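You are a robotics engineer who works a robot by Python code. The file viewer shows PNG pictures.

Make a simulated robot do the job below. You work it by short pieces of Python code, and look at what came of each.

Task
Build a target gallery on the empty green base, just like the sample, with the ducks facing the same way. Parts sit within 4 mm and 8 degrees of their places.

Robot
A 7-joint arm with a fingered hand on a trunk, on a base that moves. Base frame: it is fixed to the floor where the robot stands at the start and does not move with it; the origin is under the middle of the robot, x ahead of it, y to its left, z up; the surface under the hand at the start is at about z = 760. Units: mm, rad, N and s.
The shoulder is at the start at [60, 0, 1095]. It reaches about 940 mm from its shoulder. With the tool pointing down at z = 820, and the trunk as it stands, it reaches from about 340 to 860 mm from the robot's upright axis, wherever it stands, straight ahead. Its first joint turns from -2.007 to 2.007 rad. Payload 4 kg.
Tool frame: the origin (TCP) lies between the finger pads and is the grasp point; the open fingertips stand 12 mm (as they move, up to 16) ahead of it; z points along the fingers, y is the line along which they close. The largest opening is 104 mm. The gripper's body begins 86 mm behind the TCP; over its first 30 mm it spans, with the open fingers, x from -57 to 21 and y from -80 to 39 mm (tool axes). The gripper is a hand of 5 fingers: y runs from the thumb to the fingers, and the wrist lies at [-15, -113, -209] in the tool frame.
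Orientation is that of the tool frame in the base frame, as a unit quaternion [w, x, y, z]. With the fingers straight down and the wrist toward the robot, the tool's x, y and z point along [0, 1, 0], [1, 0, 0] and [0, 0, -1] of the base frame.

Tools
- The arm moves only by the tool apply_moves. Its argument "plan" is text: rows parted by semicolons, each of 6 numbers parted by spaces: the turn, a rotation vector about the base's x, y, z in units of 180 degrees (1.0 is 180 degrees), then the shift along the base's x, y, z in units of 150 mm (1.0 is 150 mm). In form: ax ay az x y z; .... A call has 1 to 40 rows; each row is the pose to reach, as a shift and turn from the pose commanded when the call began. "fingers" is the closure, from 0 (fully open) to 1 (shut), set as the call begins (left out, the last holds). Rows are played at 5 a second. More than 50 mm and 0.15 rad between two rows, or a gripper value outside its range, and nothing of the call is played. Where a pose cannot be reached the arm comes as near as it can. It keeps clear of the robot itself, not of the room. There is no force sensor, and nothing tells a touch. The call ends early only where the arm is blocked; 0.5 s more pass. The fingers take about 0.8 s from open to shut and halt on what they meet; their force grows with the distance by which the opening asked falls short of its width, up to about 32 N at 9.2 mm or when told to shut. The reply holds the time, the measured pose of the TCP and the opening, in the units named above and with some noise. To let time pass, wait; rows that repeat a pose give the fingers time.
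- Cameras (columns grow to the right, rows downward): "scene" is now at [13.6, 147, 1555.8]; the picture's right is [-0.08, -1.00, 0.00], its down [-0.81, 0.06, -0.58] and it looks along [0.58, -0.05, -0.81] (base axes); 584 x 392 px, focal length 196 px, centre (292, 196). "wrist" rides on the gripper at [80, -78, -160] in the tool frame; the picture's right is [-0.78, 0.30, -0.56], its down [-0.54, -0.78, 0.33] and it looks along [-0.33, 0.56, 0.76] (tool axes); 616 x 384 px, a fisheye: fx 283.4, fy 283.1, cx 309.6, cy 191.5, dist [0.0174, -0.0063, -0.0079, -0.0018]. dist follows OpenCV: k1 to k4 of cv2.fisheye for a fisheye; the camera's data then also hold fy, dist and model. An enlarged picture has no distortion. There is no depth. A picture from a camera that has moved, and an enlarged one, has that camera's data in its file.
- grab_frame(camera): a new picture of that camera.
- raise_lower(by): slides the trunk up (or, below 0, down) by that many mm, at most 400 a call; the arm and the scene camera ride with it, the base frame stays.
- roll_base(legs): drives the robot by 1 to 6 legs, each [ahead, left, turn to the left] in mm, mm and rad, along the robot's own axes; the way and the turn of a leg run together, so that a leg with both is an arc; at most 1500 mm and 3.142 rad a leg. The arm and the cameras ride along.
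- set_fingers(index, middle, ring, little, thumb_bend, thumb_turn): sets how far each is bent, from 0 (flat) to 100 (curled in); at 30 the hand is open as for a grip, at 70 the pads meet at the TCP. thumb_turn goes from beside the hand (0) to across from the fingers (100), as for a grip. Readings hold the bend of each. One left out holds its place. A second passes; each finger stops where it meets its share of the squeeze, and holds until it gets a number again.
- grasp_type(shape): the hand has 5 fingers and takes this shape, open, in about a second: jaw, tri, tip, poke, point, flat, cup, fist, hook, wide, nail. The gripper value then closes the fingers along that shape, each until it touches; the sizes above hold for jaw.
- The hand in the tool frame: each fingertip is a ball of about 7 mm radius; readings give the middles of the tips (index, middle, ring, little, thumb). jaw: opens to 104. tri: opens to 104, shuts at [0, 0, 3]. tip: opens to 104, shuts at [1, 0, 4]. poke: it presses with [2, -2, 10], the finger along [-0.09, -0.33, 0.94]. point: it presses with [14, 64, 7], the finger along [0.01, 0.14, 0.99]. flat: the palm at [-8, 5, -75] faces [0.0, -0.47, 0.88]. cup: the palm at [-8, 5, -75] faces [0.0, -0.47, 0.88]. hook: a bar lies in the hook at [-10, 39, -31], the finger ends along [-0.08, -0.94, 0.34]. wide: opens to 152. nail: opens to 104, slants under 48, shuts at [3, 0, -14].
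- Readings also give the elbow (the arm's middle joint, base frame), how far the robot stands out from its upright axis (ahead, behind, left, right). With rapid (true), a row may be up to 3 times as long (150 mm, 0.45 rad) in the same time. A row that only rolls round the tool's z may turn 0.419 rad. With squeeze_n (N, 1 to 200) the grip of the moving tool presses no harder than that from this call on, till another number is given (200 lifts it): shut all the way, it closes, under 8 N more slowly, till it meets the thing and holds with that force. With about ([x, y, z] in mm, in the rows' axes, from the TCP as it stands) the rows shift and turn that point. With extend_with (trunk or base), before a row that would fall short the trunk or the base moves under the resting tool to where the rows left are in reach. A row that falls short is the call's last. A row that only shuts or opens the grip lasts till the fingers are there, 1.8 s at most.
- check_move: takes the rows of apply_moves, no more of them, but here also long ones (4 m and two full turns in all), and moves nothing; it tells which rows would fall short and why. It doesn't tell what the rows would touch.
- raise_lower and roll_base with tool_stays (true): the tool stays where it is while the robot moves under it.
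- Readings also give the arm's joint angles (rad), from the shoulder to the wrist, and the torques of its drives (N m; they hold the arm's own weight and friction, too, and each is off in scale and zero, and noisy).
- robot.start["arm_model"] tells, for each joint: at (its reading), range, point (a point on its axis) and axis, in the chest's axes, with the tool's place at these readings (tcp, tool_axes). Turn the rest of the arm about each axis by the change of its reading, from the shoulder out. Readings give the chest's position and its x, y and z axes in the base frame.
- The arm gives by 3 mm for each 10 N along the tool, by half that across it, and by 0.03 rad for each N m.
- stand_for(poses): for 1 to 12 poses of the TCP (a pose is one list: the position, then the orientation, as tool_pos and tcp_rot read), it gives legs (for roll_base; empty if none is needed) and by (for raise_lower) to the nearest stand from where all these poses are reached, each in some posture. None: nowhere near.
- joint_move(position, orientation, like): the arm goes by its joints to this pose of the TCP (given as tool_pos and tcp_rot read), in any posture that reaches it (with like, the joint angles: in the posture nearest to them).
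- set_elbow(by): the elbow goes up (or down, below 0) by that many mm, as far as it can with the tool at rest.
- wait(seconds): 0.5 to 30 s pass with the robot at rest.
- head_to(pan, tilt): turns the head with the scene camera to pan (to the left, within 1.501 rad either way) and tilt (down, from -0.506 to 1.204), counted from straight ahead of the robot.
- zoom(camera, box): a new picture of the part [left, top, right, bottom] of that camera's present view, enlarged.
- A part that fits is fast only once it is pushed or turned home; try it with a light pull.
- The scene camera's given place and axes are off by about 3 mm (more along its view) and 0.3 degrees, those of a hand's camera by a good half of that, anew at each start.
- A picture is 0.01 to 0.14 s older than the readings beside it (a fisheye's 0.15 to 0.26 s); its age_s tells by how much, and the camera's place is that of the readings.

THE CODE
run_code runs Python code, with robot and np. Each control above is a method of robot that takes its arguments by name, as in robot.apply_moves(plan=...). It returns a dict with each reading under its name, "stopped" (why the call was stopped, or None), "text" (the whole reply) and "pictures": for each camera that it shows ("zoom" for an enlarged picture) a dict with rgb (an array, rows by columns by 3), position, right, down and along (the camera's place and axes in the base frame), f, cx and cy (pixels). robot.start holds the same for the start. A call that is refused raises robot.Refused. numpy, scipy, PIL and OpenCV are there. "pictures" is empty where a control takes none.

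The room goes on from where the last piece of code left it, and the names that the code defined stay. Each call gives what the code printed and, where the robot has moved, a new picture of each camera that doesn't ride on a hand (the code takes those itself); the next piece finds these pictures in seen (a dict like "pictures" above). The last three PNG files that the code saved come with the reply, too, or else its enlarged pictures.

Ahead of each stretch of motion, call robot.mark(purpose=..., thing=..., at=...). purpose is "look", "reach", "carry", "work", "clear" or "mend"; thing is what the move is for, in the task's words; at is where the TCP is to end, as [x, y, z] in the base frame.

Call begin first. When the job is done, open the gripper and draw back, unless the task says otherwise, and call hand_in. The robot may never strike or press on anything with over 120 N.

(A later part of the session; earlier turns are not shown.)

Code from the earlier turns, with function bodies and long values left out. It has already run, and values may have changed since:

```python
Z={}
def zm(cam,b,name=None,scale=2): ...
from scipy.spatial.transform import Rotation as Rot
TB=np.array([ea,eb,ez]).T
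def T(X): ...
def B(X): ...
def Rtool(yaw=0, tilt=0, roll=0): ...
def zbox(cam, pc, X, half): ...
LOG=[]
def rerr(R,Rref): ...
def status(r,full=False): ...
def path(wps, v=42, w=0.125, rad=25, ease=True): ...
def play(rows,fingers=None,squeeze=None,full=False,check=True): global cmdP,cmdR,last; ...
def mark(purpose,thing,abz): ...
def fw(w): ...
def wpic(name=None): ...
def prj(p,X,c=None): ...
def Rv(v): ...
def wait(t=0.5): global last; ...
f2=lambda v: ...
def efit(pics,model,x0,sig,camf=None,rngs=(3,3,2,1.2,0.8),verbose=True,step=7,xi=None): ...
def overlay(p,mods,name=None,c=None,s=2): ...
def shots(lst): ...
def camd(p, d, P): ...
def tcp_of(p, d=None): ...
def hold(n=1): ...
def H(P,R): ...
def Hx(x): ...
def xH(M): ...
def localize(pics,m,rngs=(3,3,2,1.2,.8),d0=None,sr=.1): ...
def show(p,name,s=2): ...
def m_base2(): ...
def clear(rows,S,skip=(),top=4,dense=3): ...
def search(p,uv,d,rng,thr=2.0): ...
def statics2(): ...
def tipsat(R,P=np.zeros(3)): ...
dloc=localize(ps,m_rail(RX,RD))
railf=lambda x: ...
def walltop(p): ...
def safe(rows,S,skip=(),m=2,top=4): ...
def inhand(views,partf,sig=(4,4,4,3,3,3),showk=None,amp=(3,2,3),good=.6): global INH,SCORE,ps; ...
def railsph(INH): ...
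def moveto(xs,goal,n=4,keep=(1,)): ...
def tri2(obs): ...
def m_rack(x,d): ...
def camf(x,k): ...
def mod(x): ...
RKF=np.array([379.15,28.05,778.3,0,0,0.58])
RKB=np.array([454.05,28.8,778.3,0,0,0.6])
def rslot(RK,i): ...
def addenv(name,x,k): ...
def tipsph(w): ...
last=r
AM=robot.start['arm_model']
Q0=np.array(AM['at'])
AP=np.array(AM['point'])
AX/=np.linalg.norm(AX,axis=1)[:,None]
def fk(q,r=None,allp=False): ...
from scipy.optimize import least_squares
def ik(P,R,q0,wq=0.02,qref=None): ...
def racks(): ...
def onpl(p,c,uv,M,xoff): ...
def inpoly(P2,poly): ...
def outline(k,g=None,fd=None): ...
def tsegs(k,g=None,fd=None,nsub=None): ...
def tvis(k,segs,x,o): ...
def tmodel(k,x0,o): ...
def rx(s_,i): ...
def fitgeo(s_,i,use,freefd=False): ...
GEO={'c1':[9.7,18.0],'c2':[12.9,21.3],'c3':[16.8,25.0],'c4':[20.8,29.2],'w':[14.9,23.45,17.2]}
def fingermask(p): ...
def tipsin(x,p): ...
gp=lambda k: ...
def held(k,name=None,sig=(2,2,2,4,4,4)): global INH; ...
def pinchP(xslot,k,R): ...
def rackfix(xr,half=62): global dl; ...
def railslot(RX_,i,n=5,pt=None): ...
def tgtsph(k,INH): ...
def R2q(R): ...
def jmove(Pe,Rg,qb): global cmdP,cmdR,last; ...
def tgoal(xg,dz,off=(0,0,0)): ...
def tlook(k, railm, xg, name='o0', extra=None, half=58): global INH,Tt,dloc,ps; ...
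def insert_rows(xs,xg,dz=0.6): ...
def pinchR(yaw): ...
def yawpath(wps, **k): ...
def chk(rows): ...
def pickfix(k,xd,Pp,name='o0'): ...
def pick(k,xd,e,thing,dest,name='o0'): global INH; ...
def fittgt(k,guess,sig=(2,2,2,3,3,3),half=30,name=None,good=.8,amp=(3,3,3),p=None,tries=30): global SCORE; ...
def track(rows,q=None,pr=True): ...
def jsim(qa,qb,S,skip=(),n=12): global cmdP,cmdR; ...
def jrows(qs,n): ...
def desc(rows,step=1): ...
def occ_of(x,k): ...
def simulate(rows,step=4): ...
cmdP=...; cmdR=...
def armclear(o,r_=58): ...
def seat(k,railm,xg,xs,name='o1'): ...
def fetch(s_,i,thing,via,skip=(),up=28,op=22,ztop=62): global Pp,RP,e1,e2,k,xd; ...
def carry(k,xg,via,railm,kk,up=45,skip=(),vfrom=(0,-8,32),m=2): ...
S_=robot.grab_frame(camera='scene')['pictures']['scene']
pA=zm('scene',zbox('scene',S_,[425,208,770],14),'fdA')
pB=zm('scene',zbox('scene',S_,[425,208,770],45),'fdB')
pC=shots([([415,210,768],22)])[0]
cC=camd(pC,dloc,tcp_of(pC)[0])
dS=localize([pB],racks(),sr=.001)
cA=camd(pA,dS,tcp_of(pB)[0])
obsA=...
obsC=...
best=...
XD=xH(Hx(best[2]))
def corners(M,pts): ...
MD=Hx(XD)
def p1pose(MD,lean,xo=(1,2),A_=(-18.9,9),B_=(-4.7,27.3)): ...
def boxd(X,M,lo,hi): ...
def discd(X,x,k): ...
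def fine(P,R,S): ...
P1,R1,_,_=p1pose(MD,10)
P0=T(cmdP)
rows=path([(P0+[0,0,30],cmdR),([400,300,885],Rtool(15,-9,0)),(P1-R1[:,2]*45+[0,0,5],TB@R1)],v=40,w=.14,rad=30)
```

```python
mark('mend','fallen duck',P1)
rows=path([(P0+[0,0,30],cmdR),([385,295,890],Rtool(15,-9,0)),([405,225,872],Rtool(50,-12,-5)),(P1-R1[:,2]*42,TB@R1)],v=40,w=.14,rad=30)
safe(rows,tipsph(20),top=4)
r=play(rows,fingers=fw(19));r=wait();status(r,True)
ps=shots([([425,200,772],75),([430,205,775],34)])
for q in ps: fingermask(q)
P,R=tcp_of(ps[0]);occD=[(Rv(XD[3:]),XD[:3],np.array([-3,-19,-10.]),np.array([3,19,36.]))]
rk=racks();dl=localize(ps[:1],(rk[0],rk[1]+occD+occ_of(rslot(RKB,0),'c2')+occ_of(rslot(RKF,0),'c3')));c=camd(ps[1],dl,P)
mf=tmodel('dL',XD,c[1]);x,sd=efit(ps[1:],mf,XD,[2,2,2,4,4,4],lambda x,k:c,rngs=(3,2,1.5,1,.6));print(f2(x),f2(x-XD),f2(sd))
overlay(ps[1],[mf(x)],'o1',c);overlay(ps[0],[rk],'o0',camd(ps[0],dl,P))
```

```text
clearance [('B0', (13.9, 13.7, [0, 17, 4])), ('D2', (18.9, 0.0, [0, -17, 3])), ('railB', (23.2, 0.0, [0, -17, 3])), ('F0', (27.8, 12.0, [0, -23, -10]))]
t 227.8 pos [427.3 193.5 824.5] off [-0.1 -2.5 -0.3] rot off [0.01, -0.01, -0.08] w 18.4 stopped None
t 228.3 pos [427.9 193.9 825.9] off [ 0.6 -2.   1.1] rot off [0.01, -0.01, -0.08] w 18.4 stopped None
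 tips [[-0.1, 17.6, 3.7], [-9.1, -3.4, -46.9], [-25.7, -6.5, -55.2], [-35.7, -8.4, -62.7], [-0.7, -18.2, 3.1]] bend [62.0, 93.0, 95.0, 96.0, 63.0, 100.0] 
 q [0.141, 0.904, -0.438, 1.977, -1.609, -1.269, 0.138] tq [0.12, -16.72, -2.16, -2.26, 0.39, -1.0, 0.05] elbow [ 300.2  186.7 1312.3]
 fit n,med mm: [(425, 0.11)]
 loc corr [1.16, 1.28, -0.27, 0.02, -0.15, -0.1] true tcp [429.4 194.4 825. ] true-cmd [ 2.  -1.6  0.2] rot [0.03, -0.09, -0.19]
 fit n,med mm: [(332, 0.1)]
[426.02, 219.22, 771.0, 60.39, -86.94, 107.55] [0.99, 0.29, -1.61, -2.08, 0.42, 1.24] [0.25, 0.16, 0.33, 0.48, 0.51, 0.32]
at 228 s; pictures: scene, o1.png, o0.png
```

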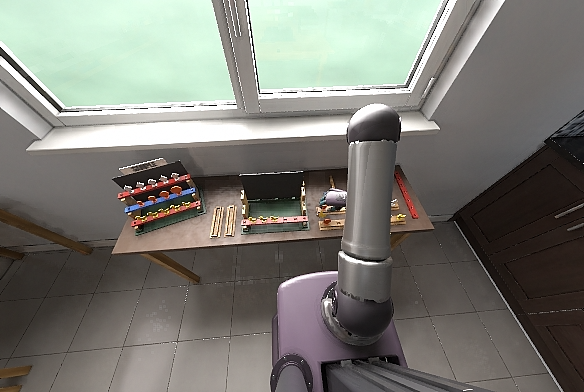

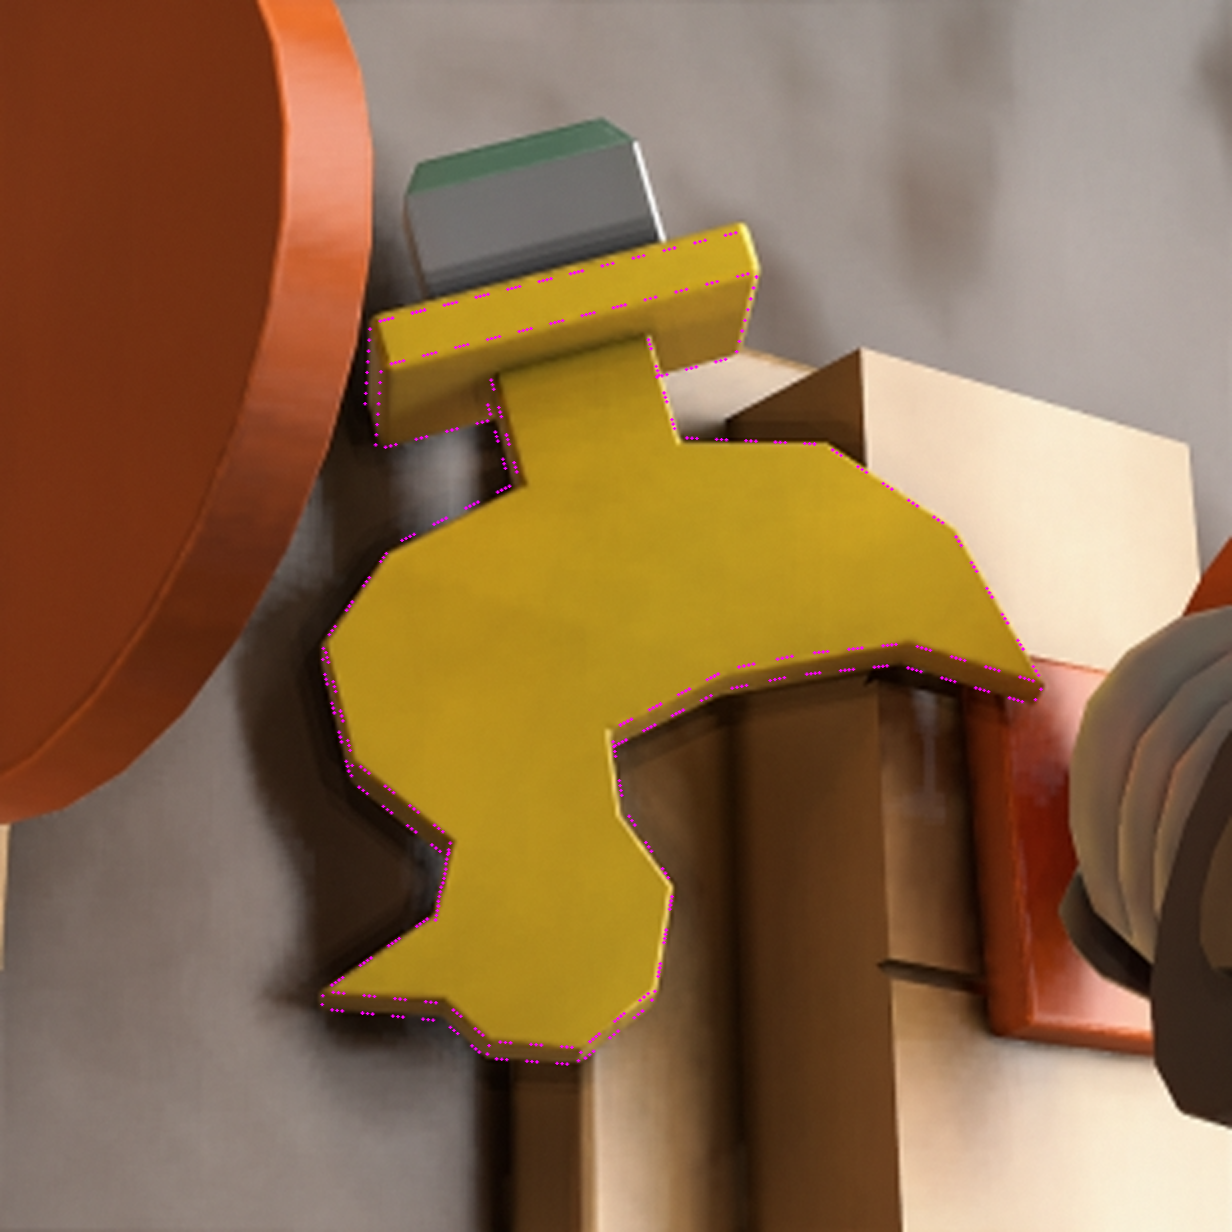

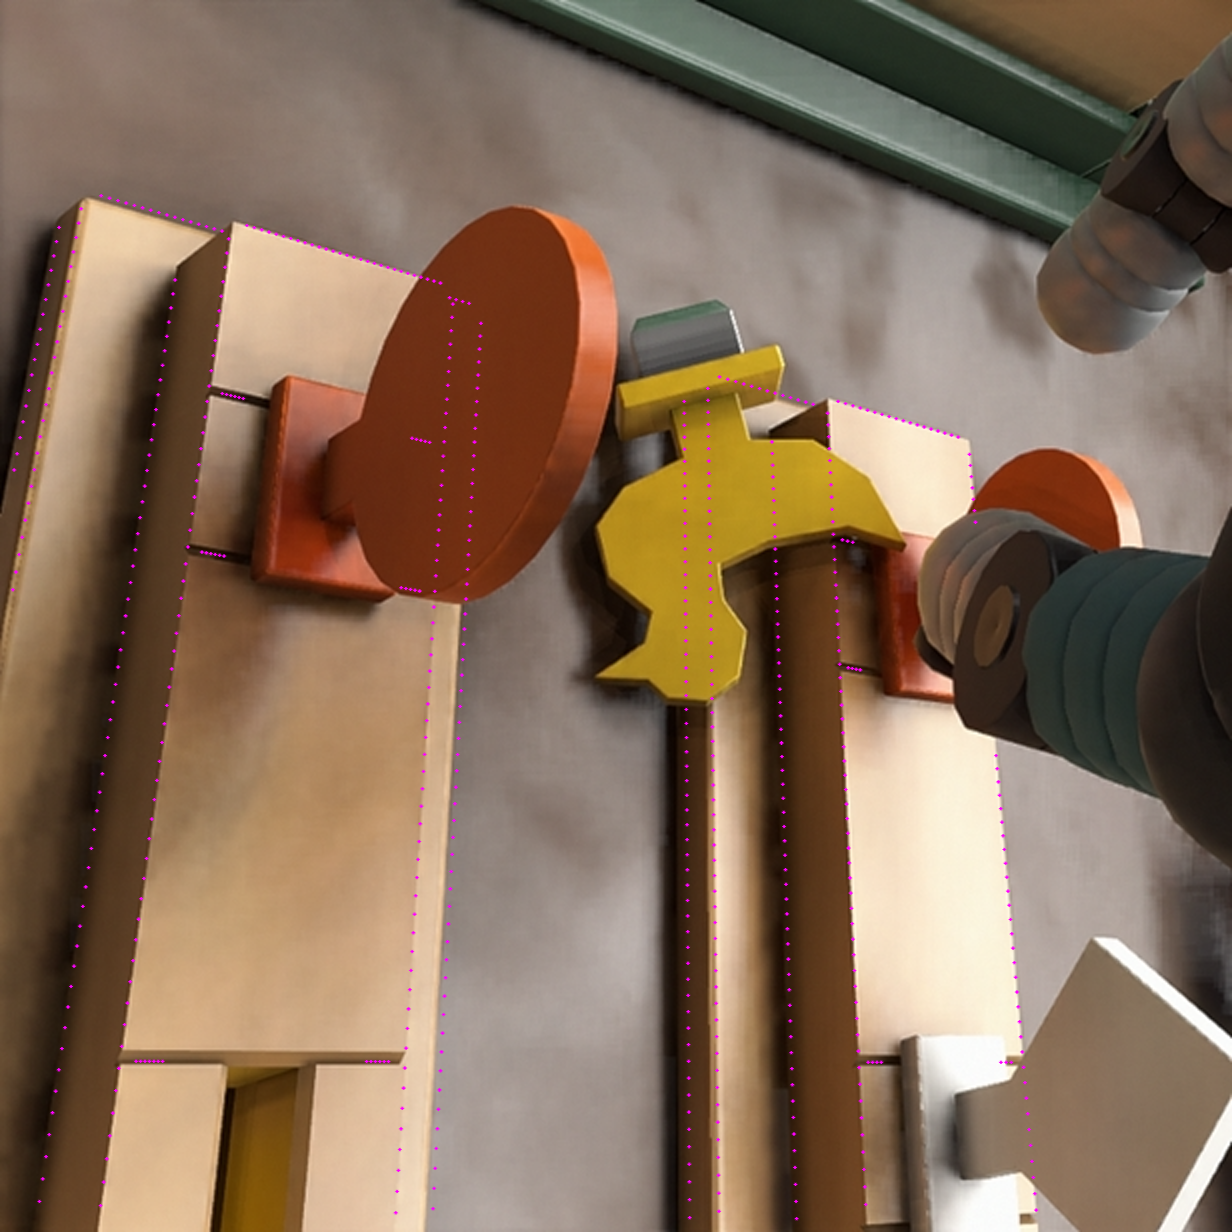

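```python
pD=ps[1];cD=c
vs=[(pD,cD),(pC,cC)];mfs=[tmodel('dL',x,c_[1]) for _,c_ in vs]
x2,sd=efit([v[0] for v in vs],lambda x:[m_(x) for m_ in mfs],x,[2,2,2,4,4,4],lambda x,k:vs[k][1],rngs=(2,1.5,1,.6));print(f2(x2),f2(sd))
for xx in (x,x2):
    MD=Hx(xx);print(corners(MD,[(-6.45,9.55,0),(-6.45,9.55,2.5),(-1.88,18.55,29.7),(-1.88,14.8,19.6),(-1.88,-12.1,21.5),(-1.88,-11,10.6),(-1.88,-13,13),(-6.45,-5,1),(-1.88,7.9,35.7)]).tolist())
print('tab',[np.round(onpl(pD,cD,uv,Hx(x),1.9)[1:],1).tolist() for uv in [(405,195),(635,140),(427,300),(664,243)]],[np.round(onpl(pD,cD,uv,Hx(x),1.0)[1:],1).tolist() for uv in [(416,163),(602,119)]])
XD=x2;MD=Hx(XD)
def p1e(MD,yaw,tilt,roll,xd=7.3,yd=-2):
    R=TB.T@Rtool(yaw,tilt,roll);return (MD@[xd,yd,1.25,1])[:3]-R@[0.3,-1.8,3.5],R
print(np.round(MD[:3,:3],2))
P1,R1=p1e(MD,97,-1,0);print(P1,fine(P1,R1,tipsph(14)))
```

```text
fit n,med mm: [(327, 0.11), (106, 0.19)]
[425.39, 218.83, 771.92, 60.48, -87.08, 107.26] [0.07, 0.03, 0.09, 0.4, 0.26, 0.25]
[[422.3, 217.4, 760.3], [422.9, 215.0, 760.5], [420.2, 186.1, 761.1], [420.6, 196.8, 762.5], [442.0, 201.7, 778.1], [438.4, 211.9, 776.6], [440.5, 210.1, 778.0], [433.9, 220.1, 768.7], [430.0, 183.0, 767.7]]
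[[421.6, 217.0, 761.2], [422.3, 214.6, 761.4], [419.5, 185.7, 762.0], [419.9, 196.4, 763.4], [441.3, 201.3, 778.9], [437.7, 211.5, 777.5], [439.9, 209.7, 778.8], [433.2, 219.7, 769.6], [429.3, 182.6, 768.5]]
tab [[5.7, -7.6], [-6.1, -7.6], [6.0, -1.9], [-6.1, -1.8]] [[4.7, -9.5], [-4.9, -9.5]]
[[-0.6 -0.8  0.2]
 [-0.1 -0.2 -1. ]
 [ 0.8 -0.6  0.1]]
[423.2 219.2 782.6] {'barB': (8.4, [0, -14, 3]), 'plateB': (5.6, [0, -14, 3]), 'discB': (14.0, [0, -26, -28]), 'footB': (13.5, [0, -17, -4]), 'discF': (36.4, [0, -29, -39])}
at 228 s; pictures: none, as the robot has not moved
```

```python
P1,R1=p1e(MD,97,-1,0);off=np.array([1.2,-1,0.3])
rows=path([(P1-off+[0,-3,22],TB@R1),(P1-off+[0,0,3.2],TB@R1)],v=16,w=.12,rad=10)
safe(rows,tipsph(14),top=5,skip=('rackB',));armclear(simulate(rows))
r=play(rows,fingers=fw(13));r=wait();status(r,True)
def duckfix(XD,name='o1',sig=(1.5,1.5,1.5,1,1,1)):
    global ps,dl
    ps=shots([([425,200,772],75),((Hx(XD)@[0,0,14,1])[:3],36)])
    for q in ps: fingermask(q)
    P,R=tcp_of(ps[0]);occD=[(Rv(XD[3:]),XD[:3],np.array([-3,-19,-10.]),np.array([3,19,36.]))]
    rk=racks();dl=localize(ps[:1],(rk[0],rk[1]+occD+occ_of(rslot(RKB,0),'c2')+occ_of(rslot(RKF,0),'c3')));c=camd(ps[1],dl,P)
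    mf=tmodel('dL',XD,c[1]);x,sd=efit(ps[1:],mf,XD,sig,lambda x,k:c,rngs=(3,2,1.5,1,.6));print(f2(x),f2(x-XD))
    Pt,Rt=tcp_of(ps[0],dl);ft=np.array(last['fingertips'])[[0,4]]@Rt.T+Pt
    print(' tips in duck (fit)',np.round((ft-x[:3])@Rv(x[3:]),1).tolist(),'(old pose)',np.round((ft-XD[:3])@Rv(XD[3:]),1).tolist(),'tcp',Pt)
    overlay(ps[1],[mf(x)],name,c);return x,Pt,Rt
x,Pt,Rt=duckfix(XD);print(Pt-P1)
```

```text
clearance [('table', (12.8, 7.7, [0, 14, 4])), ('B0', (13.6, 0.0, [0, 14, 4])), ('railB', (14.5, 7.7, [8, 36, -33])), ('rackF', (14.7, 7.7, [0, 14, 4])), ('sideR', (19.3, 7.7, [8, 36, -33]))]
   min [-0.11, 0.91, -0.51, 1.75, -2.0, -1.26, 0.15] max [0.12, 1.01, -0.44, 1.96, -1.64, -1.2, 0.35] end [-0.1, 1.01, -0.5, 1.75, -1.98, -1.2, 0.33]
   arm clearance (138, 'wall') joint margin [1.84, 1.22, 2.05, 0.69, 0.86, 0.75, 2.65]
t 230.3 pos [421.8 219.  786.6] off [-0.2 -1.2  1.1] rot off [0.21, 0.28, 0.13] w 12.6 stopped None
t 230.8 pos [421.4 219.  786.3] off [-0.6 -1.3  0.8] rot off [0.21, 0.28, 0.01] w 12.8 stopped None
 tips [[1.1, 12.9, 3.9], [-9.1, -3.4, -46.9], [-25.7, -6.5, -55.2], [-35.7, -8.4, -62.7], [0.8, -13.6, 3.4]] bend [65.0, 93.0, 95.0, 96.0, 65.0, 100.0] 
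 q [-0.096, 1.004, -0.496, 1.749, -1.988, -1.21, 0.333] tq [0.03, -18.12, -2.68, -2.73, 0.36, -0.62, -0.01] elbow [ 326.1  256.2 1281.4]
 fit n,med mm: [(342, 0.08)]
 loc corr [1.4, -0.98, 3.28, -0.01, -0.09, 0.03] true tcp [423.2 218.6 787.3] true-cmd [ 1.2 -1.7  1.8] rot [0.15, 0.06, 0.12]
 fit n,med mm: [(199, 0.09)]
[424.72, 218.26, 773.58, 60.41, -87.47, 108.09] [-0.67, -0.57, 1.66, -0.07, -0.39, 0.83]
 tips in duck (fit) [[9.4, -5.9, -12.9], [9.7, -2.0, 13.3]] (old pose) [[11.3, -6.0, -12.4], [11.5, -2.3, 13.8]] tcp [423.2 218.6 787.3]
[ 0.  -0.7  4.7]
at 231 s; pictures: scene, o1.png
```

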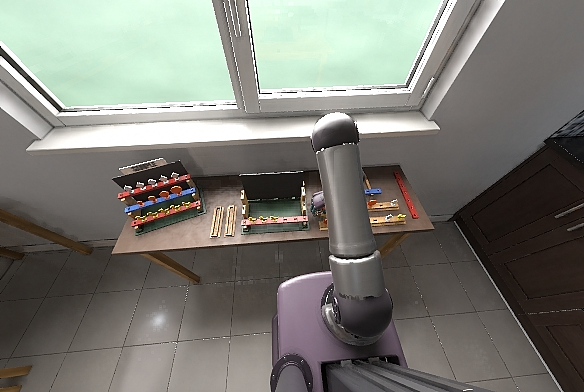

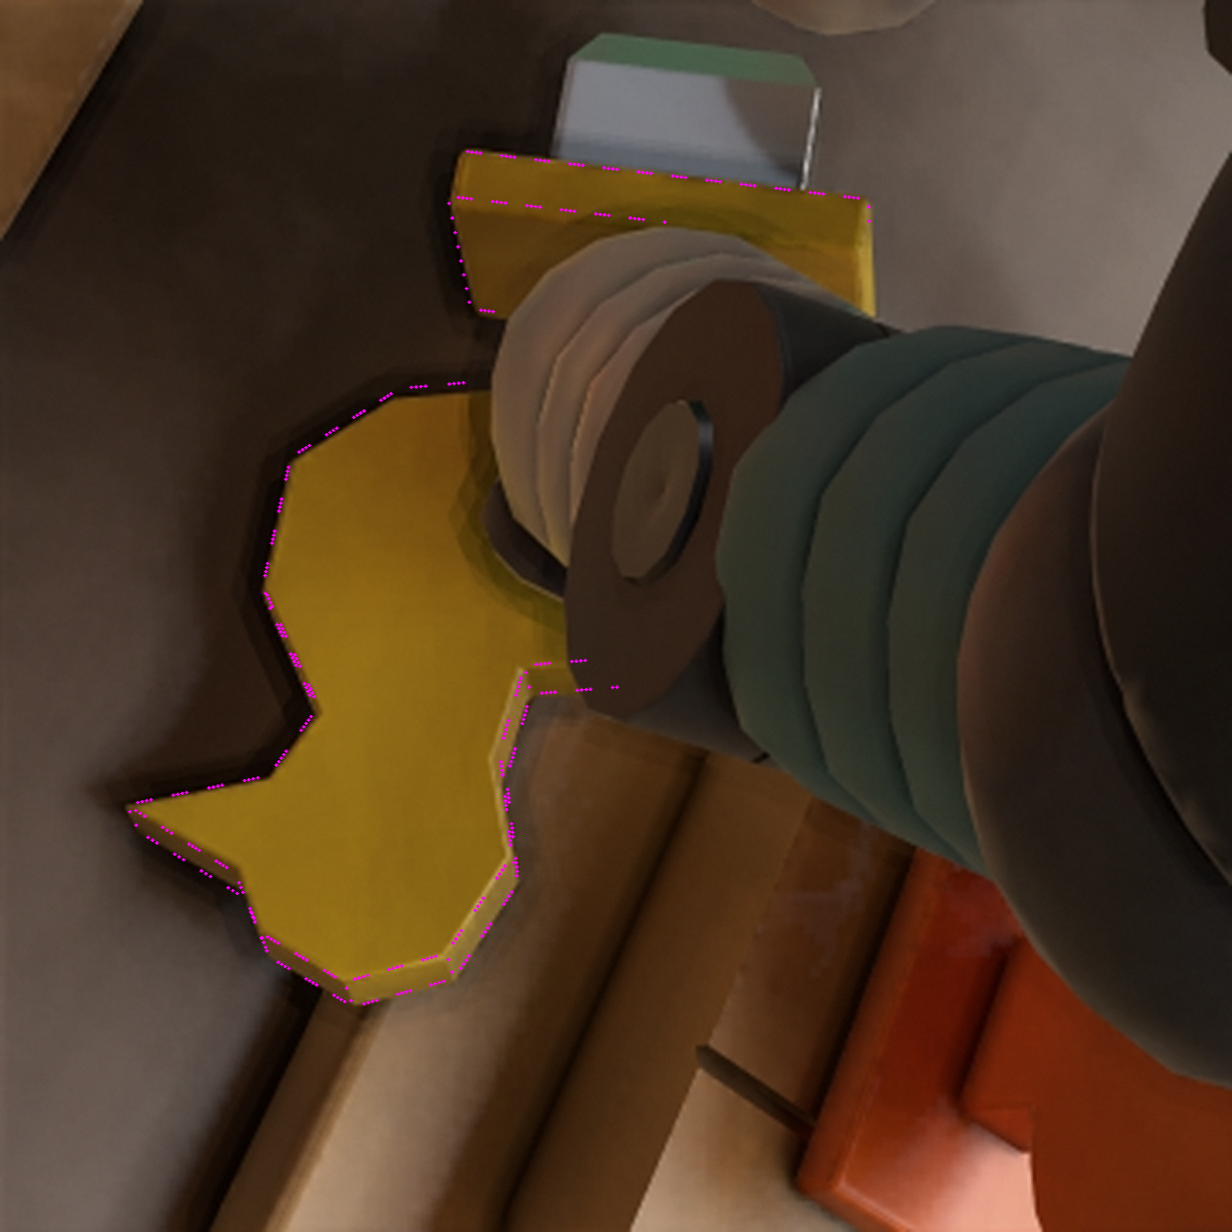

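```python
P0=T(cmdP);Rc=cmdR
play([(B(P0+np.array([0.6,0.7,-3.6])*f),Rc) for f in (.5,1)])
r=play(hold(4),fingers=1,squeeze=6,full=True)
x,Pt,Rt=duckfix(XD,sig=(2,2,2,3,3,3))
```

```text
t 231.8 pos [422.4 218.9 785.6] off [-0.2 -2.   3.7] rot off [-0.01, 0.23, -0.1] w 11.1 stopped None
t 233.4 pos [421.9 219.8 785.4] off [-0.7 -1.2  3.5] rot off [0.04, 0.0, 0.01] w 0.0 stopped None
 tips [[2.0, 1.6, 4.0], [-9.1, -4.1, -53.4], [-24.6, -7.3, -61.6], [-36.6, -7.3, -66.0], [3.3, -5.6, 3.0]] bend [70.0, 97.0, 99.0, 99.0, 70.0, 100.0] 
 q [-0.098, 1.005, -0.494, 1.749, -1.983, -1.203, 0.332] tq [-0.05, -17.41, -2.8, -3.99, 0.95, 0.35, -0.18] elbow [ 322.9  252.8 1282.3]
 fit n,med mm: [(338, 0.07)]
 loc corr [1.34, 1.05, 0.45, -0.01, -0.08, 0.01] true tcp [423.5 219.5 786.1] true-cmd [ 0.9 -1.4  4.2] rot [-0.01, -0.1, 0.06]
 fit n,med mm: [(191, 0.09)]
[426.15, 219.85, 771.76, 60.47, -85.21, 105.85] [0.76, 1.02, -0.16, -0.01, 1.87, -1.41]
 tips in duck (fit) [[11.3, -2.0, -1.3], [12.7, -0.4, 5.7]] (old pose) [[10.5, -3.2, -2.3], [12.1, -1.6, 4.7]] tcp [423.5 219.5 786.1]
at 233 s; pictures: scene, o1.png
```

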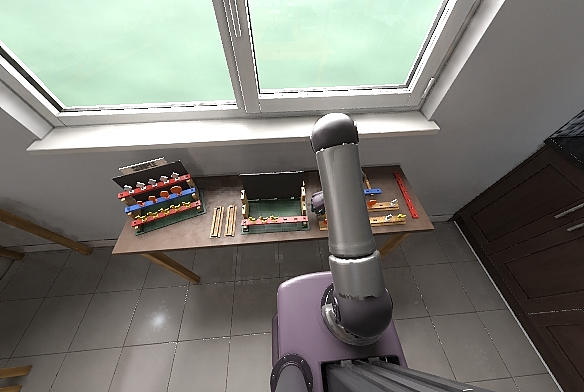

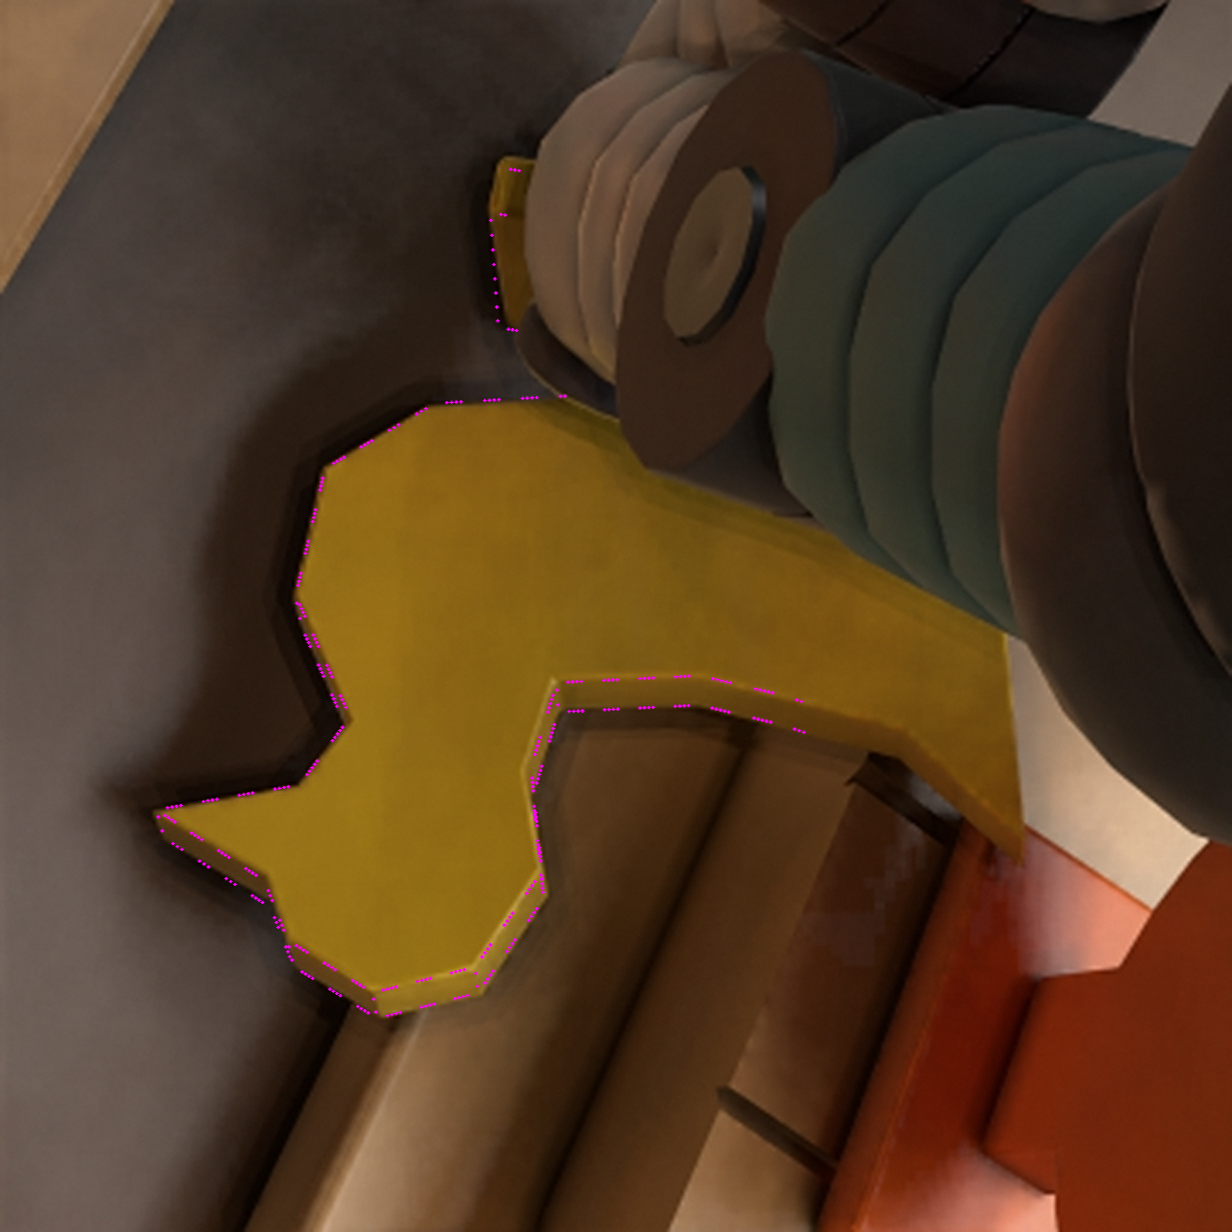

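```python
q=np.array(last['joint angles'])
def jaxes(q):
    r=last;M=H([0,0,0],TB.T)@H(r['chest position'],np.array(r['chest axes']).T);pts=[];ax=[]
    for i in range(7):
        pts.append((M@np.r_[AP[i],1])[:3]);ax.append(M[:3,:3]@AX[i]);Rr=Rot.from_rotvec(AX[i]*(q[i]-Q0[i])).as_matrix();M=M@H(AP[i]-Rr@AP[i],Rr)
    return np.array(pts),np.array(ax),M@H(AM['tcp'],np.array(AM['tool_axes']).T)
pts,ax,M=jaxes(q)
for l in LOG[-4:]: print(l[2]['t'],l[2]['joint torques'],l[2]['fingertips'][0],l[2]['fingertips'][1],l[2]['fingertips'][2],l[2]['fingertips'][3],l[2]['fingertips'][4])
for nm,X in [('tips',[2,-2,8]),('ring',[-27,8,-24]),('little',[-44,10,-34]),('index back',[8,36,-25]),('thumb',[0,-14,8])]:
    Xw=(M@np.r_[X,1])[:3];print(nm,np.round(Xw),np.round([-np.cross((Xw-pts[i])/1000,[0,0,10])@ax[i] for i in range(7)],2).tolist())
S_=robot.grab_frame(camera='scene')['pictures']['scene'];p=zm('scene',zbox('scene',S_,[430,230,800],30),'sz');W=wpic('wnow')
p=shots([([450,215,805],55)])[0];show(p,'o0')
```

```text
227.8 [-0.14, -17.39, -2.45, -1.85, 0.27, -1.01, 0.11] [-0.1, 17.6, 3.7] [-9.1, -3.4, -46.9] [-25.7, -6.5, -55.2] [-35.7, -8.4, -62.7] [-0.7, -18.2, 3.1]
230.3 [0.16, -17.94, -2.67, -2.4, 0.44, -0.54, -0.06] [1.1, 12.9, 3.9] [-9.1, -3.4, -46.9] [-25.7, -6.5, -55.2] [-35.7, -8.4, -62.7] [0.8, -13.6, 3.4]
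231.8 [-0.98, -15.52, -1.69, -3.76, 0.92, 0.24, -0.19] [1.1, 12.9, 3.9] [-9.1, -3.4, -46.9] [-25.7, -6.5, -55.2] [-35.7, -8.4, -62.7] [1.9, -13.5, 4.0]
233.4 [-0.05, -17.41, -2.8, -3.99, 0.95, 0.35, -0.18] [2.0, 1.6, 4.0] [-9.1, -4.1, -53.4] [-24.6, -7.3, -61.6] [-36.6, -7.3, -66.0] [3.3, -5.6, 3.0]
tips [420. 219. 778.] [-0.0, 3.87, 0.41, 0.93, -0.27, 1.13, -0.1]
ring [447. 232. 810.] [-0.0, 4.15, 0.32, 1.15, -0.44, 1.15, 0.07]
little [464. 235. 820.] [-0.0, 4.32, 0.31, 1.3, -0.52, 1.12, 0.18]
index back [409. 255. 812.] [-0.0, 3.8, 0.09, 0.77, -0.36, 1.5, -0.14]
thumb [423. 207. 778.] [-0.0, 3.89, 0.51, 0.98, -0.25, 1.02, -0.09]
at 233 s; pictures: sz.png, wnow.png, o0.png
```

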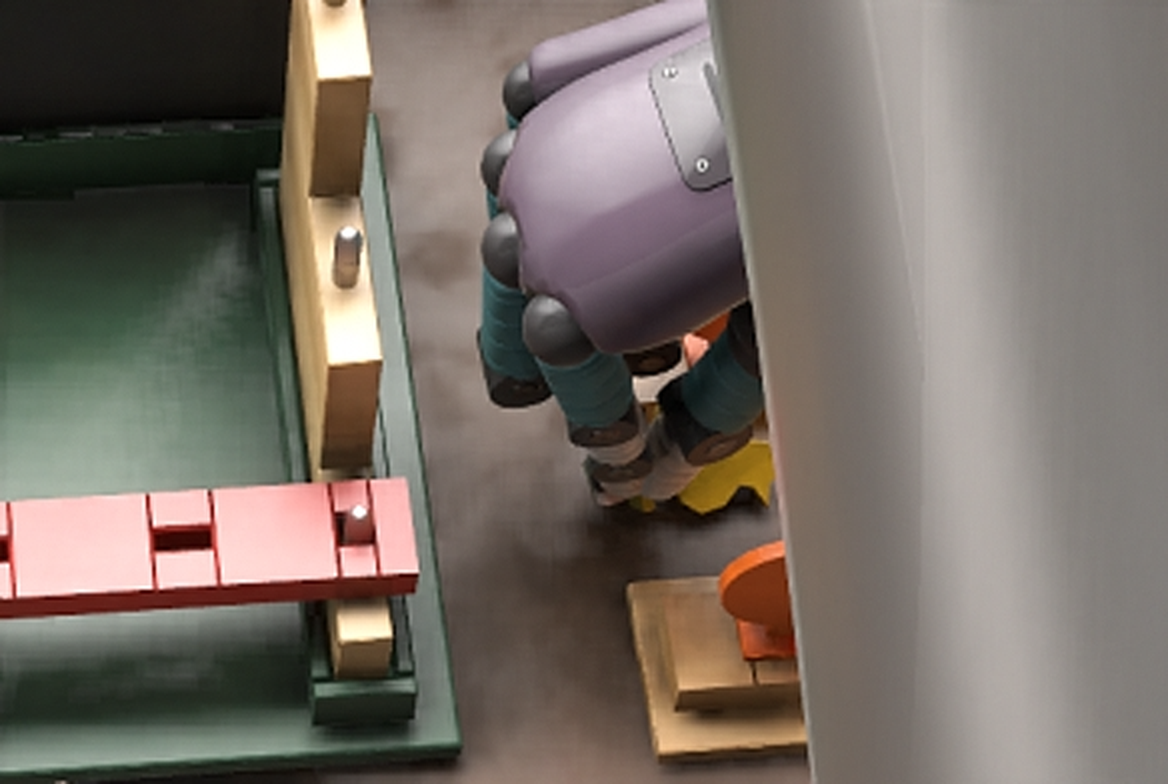

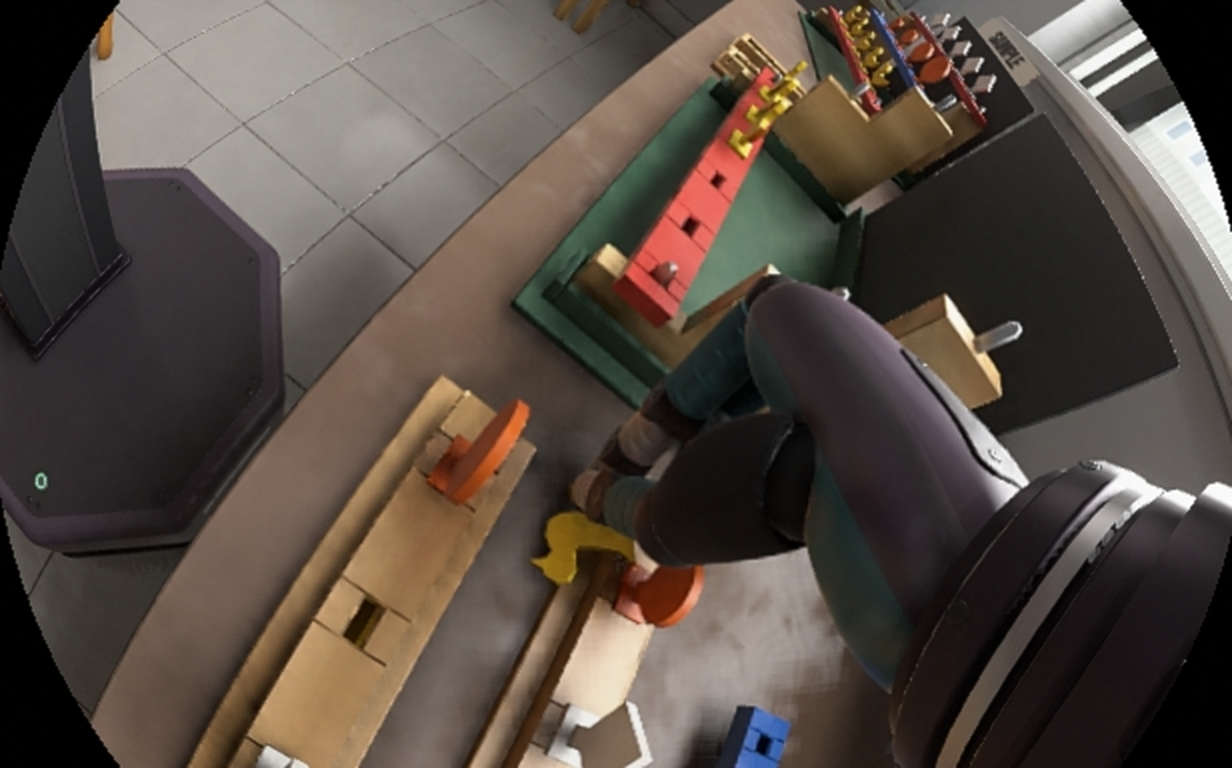

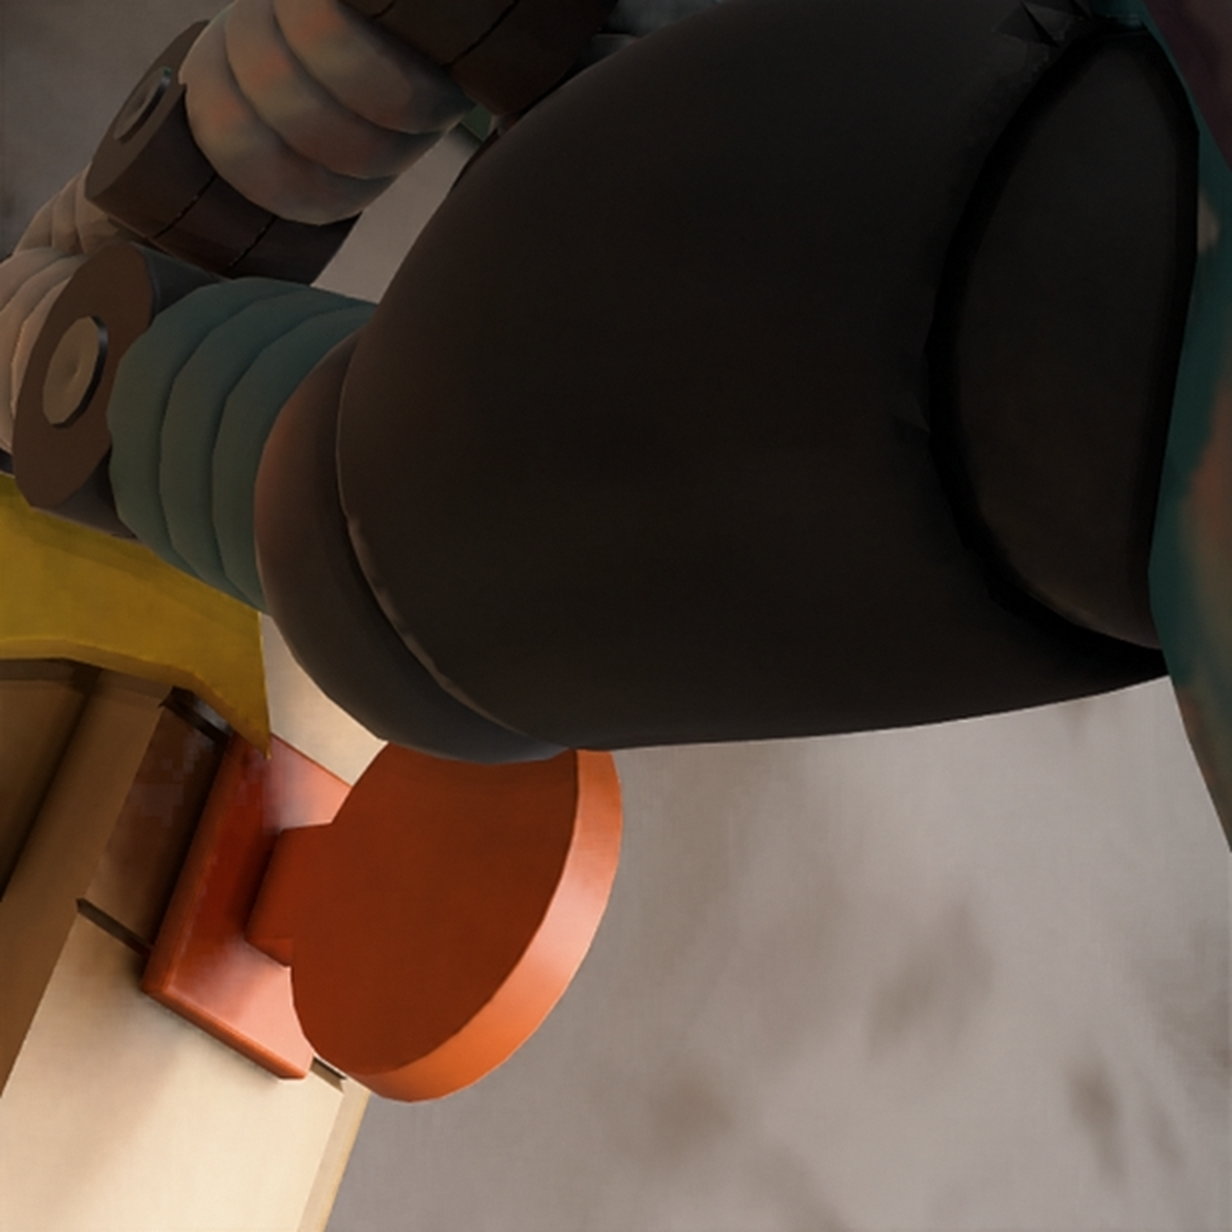

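```python
P0=T(cmdP);Rc=cmdR
mark('mend','fallen duck, slide off the rack',P0+[-10,18,1.3])
R2=Rot.from_rotvec(TB@np.array([1,0,0.])*np.radians(4)).as_matrix()@Rc
print(rerr(R2,Rc),(TB.T@R2)[:,2])
rows=path([(P0+[-2,3,1.3],Rc),(P0+[-10,18,1.3],R2)],v=4,rad=2)
clear(rows,tipsph(0),skip=('rackB',),top=4)
r=play(rows,full=True);r=wait()
g=XD+[-9,17,-3,0,0,0]
ps=shots([([420,215,772],75),([420,215,770],40)]);show(ps[1],'o1')
S_=robot.grab_frame(camera='scene')['pictures']['scene'];p=zm('scene',zbox('scene',S_,[420,225,780],18),'sz')
```

```text
[ 4. -0. -0.] [-0.   0.1 -1. ]
 clearance [('railB', (3.1, 7.7, [6, 28, -25])), ('sideR', (3.9, 7.7, [-9, 32, -30])), ('rackF', (7.5, 7.7, [0, -10, -4])), ('sideRt', (9.1, 7.7, [-46, 24, -44]))]
t 235.6 pos [413.6 238.8 784.5] off [ 1.  -0.1  1.3] rot off [0.07, -0.12, -0.01] w 0.0 stopped None
 tips [[2.1, 1.5, 3.7], [-8.7, -4.1, -47.7], [-25.1, -6.9, -55.2], [-35.3, -8.8, -62.1], [1.1, -7.3, 3.0]] bend [70.0, 93.0, 95.0, 96.0, 70.0, 100.0] 
 q [-0.082, 1.005, -0.457, 1.78, -1.95, -1.222, 0.29] tq [0.56, -17.8, -2.58, -2.29, 0.32, -0.79, -0.01] elbow [ 322.9  248.4 1283.5]
at 240 s; pictures: scene, o1.png, sz.png
```

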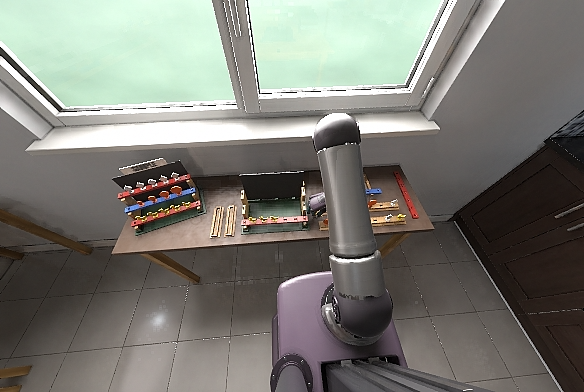

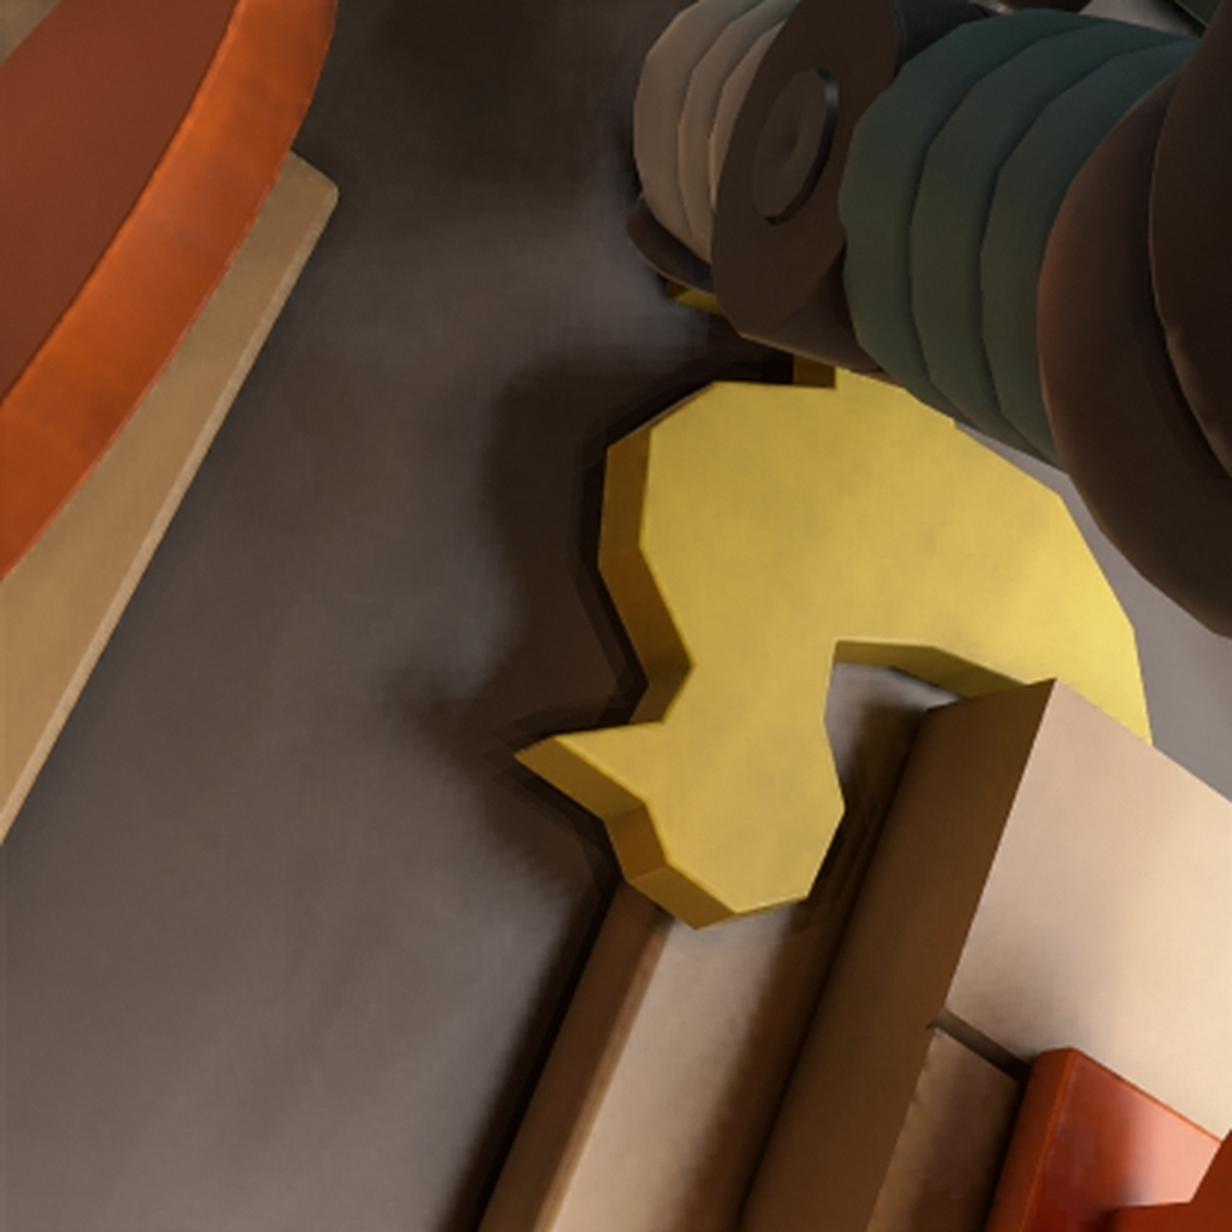

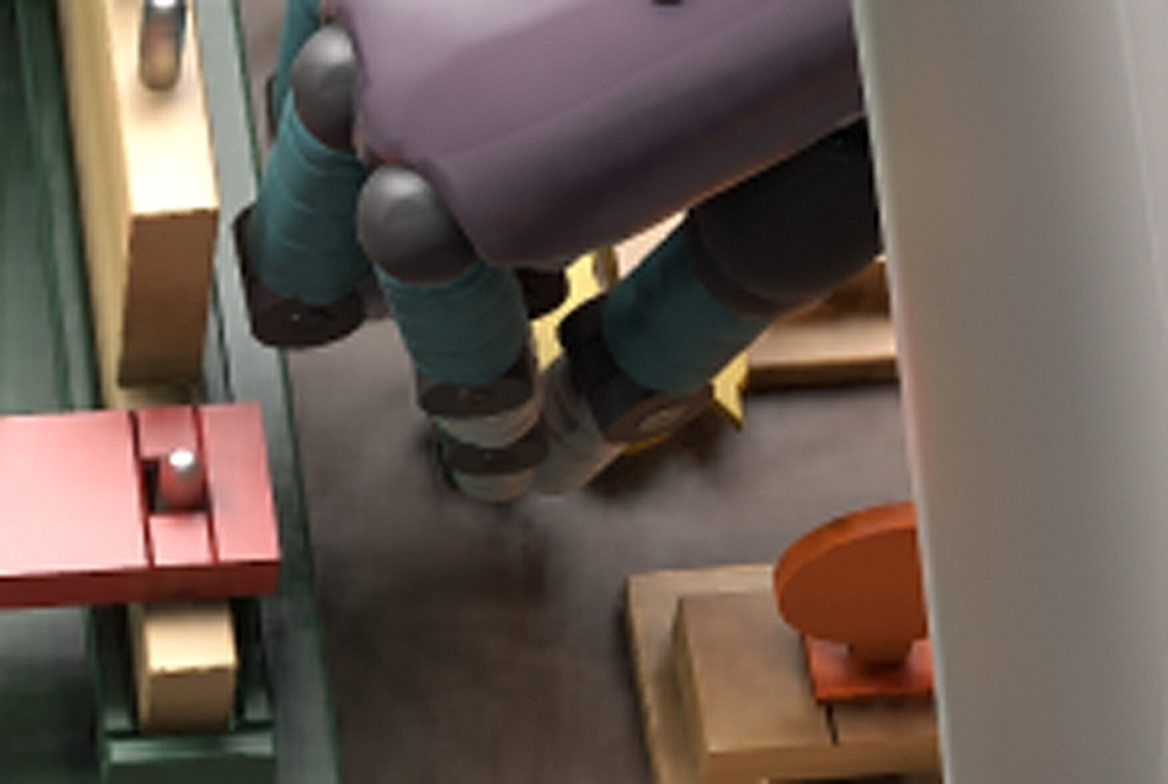

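```python
for q in ps: fingermask(q)
P,R=tcp_of(ps[0]);rk=racks()
occD=[(np.eye(3),np.array([425,225,768.]),np.array([-18,-22,-3.]),np.array([22,22,3.]))]
dl=localize(ps[:1],(rk[0],rk[1]+occD+occ_of(rslot(RKB,0),'c2')+occ_of(rslot(RKF,0),'c3')));pE=ps[1];cE=camd(pE,dl,P)
ob=[((18.55,29.7),(555,736)),((14.8,13.7),(652,428)),((14.8,19.6),(640,545)),((2.8,21.6),(836,640)),((11.3,24.5),(694,663)),((12.8,27.7),(662,722)),((1.9,29.7),(845,808)),((7.9,35.7),(735,913)),((3.9,34),(807,896)),((-11,10.6),(1060,497)),((-15.9,16.5),(1133,628)),((10.6,9.9),(716,383))]
def f(x):
    X=np.array([[1.88,y,z,1] for (y,z),_ in ob])@Hx(x).T;return np.r_[(prj(pE,X[:,:3],cE)*2-np.array([uv for _,uv in ob])).ravel(),(x[2]-768.3)*6]
R0=np.array([[0,0,1],[-.9,-.43,0],[.43,-.9,0]]).T
s=least_squares(f,np.r_[420,238,768.3,Rot.from_matrix(R0).as_rotvec(degrees=True)]);g=s.x;print(f2(g),s.cost)
mf=tmodel('dL',g,cE[1]);x,sd=efit([pE],mf,g,[2,2,.5,2,2,2],lambda x,k:cE,rngs=(1.5,1,.6));XD=x;MD=Hx(x);print(f2(x));print(np.round(MD[:3,:3],3))
print(corners(MD,[(-6.45,9.55,1),(-6.45,-9.55,1),(-1.88,18.55,29.7),(-1.88,-18,25.3),(-1.88,7.9,35.7),(0,15.6,5),(0,-15.3,5.5),(0,0,-9.5)]).tolist())
overlay(pE,[mf(x)],'o1',cE);print('tcp',tcp_of(pE,dl)[0])
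```

```text
fit n,med mm: [(297, 0.19)]
 loc corr [1.75, 1.08, 0.89, -0.01, -0.04, 0.01] true tcp [414.7 238.3 784.8] true-cmd [ 2.1 -0.7  1.5] rot [-0.08, -0.21, 0.04]
[427.88, 237.18, 768.19, 76.22, -56.37, 86.7] 59.85934126107697
 fit n,med mm: [(129, 0.05)]
[427.55, 237.12, 768.24, 77.05, -55.29, 85.99]
[[-0.  -0.9  0.3]
 [ 0.1 -0.3 -0.9]
 [ 1.   0.   0.1]]
[[419.0, 232.5, 762.0], [437.1, 238.5, 761.9], [419.3, 203.1, 769.8], [452.6, 218.7, 769.1], [431.3, 200.8, 770.5], [414.3, 227.5, 768.9], [443.8, 236.7, 768.8], [424.6, 246.1, 767.2]]
tcp [414.7 238.3 784.8]
at 240 s; pictures: o1.png
```

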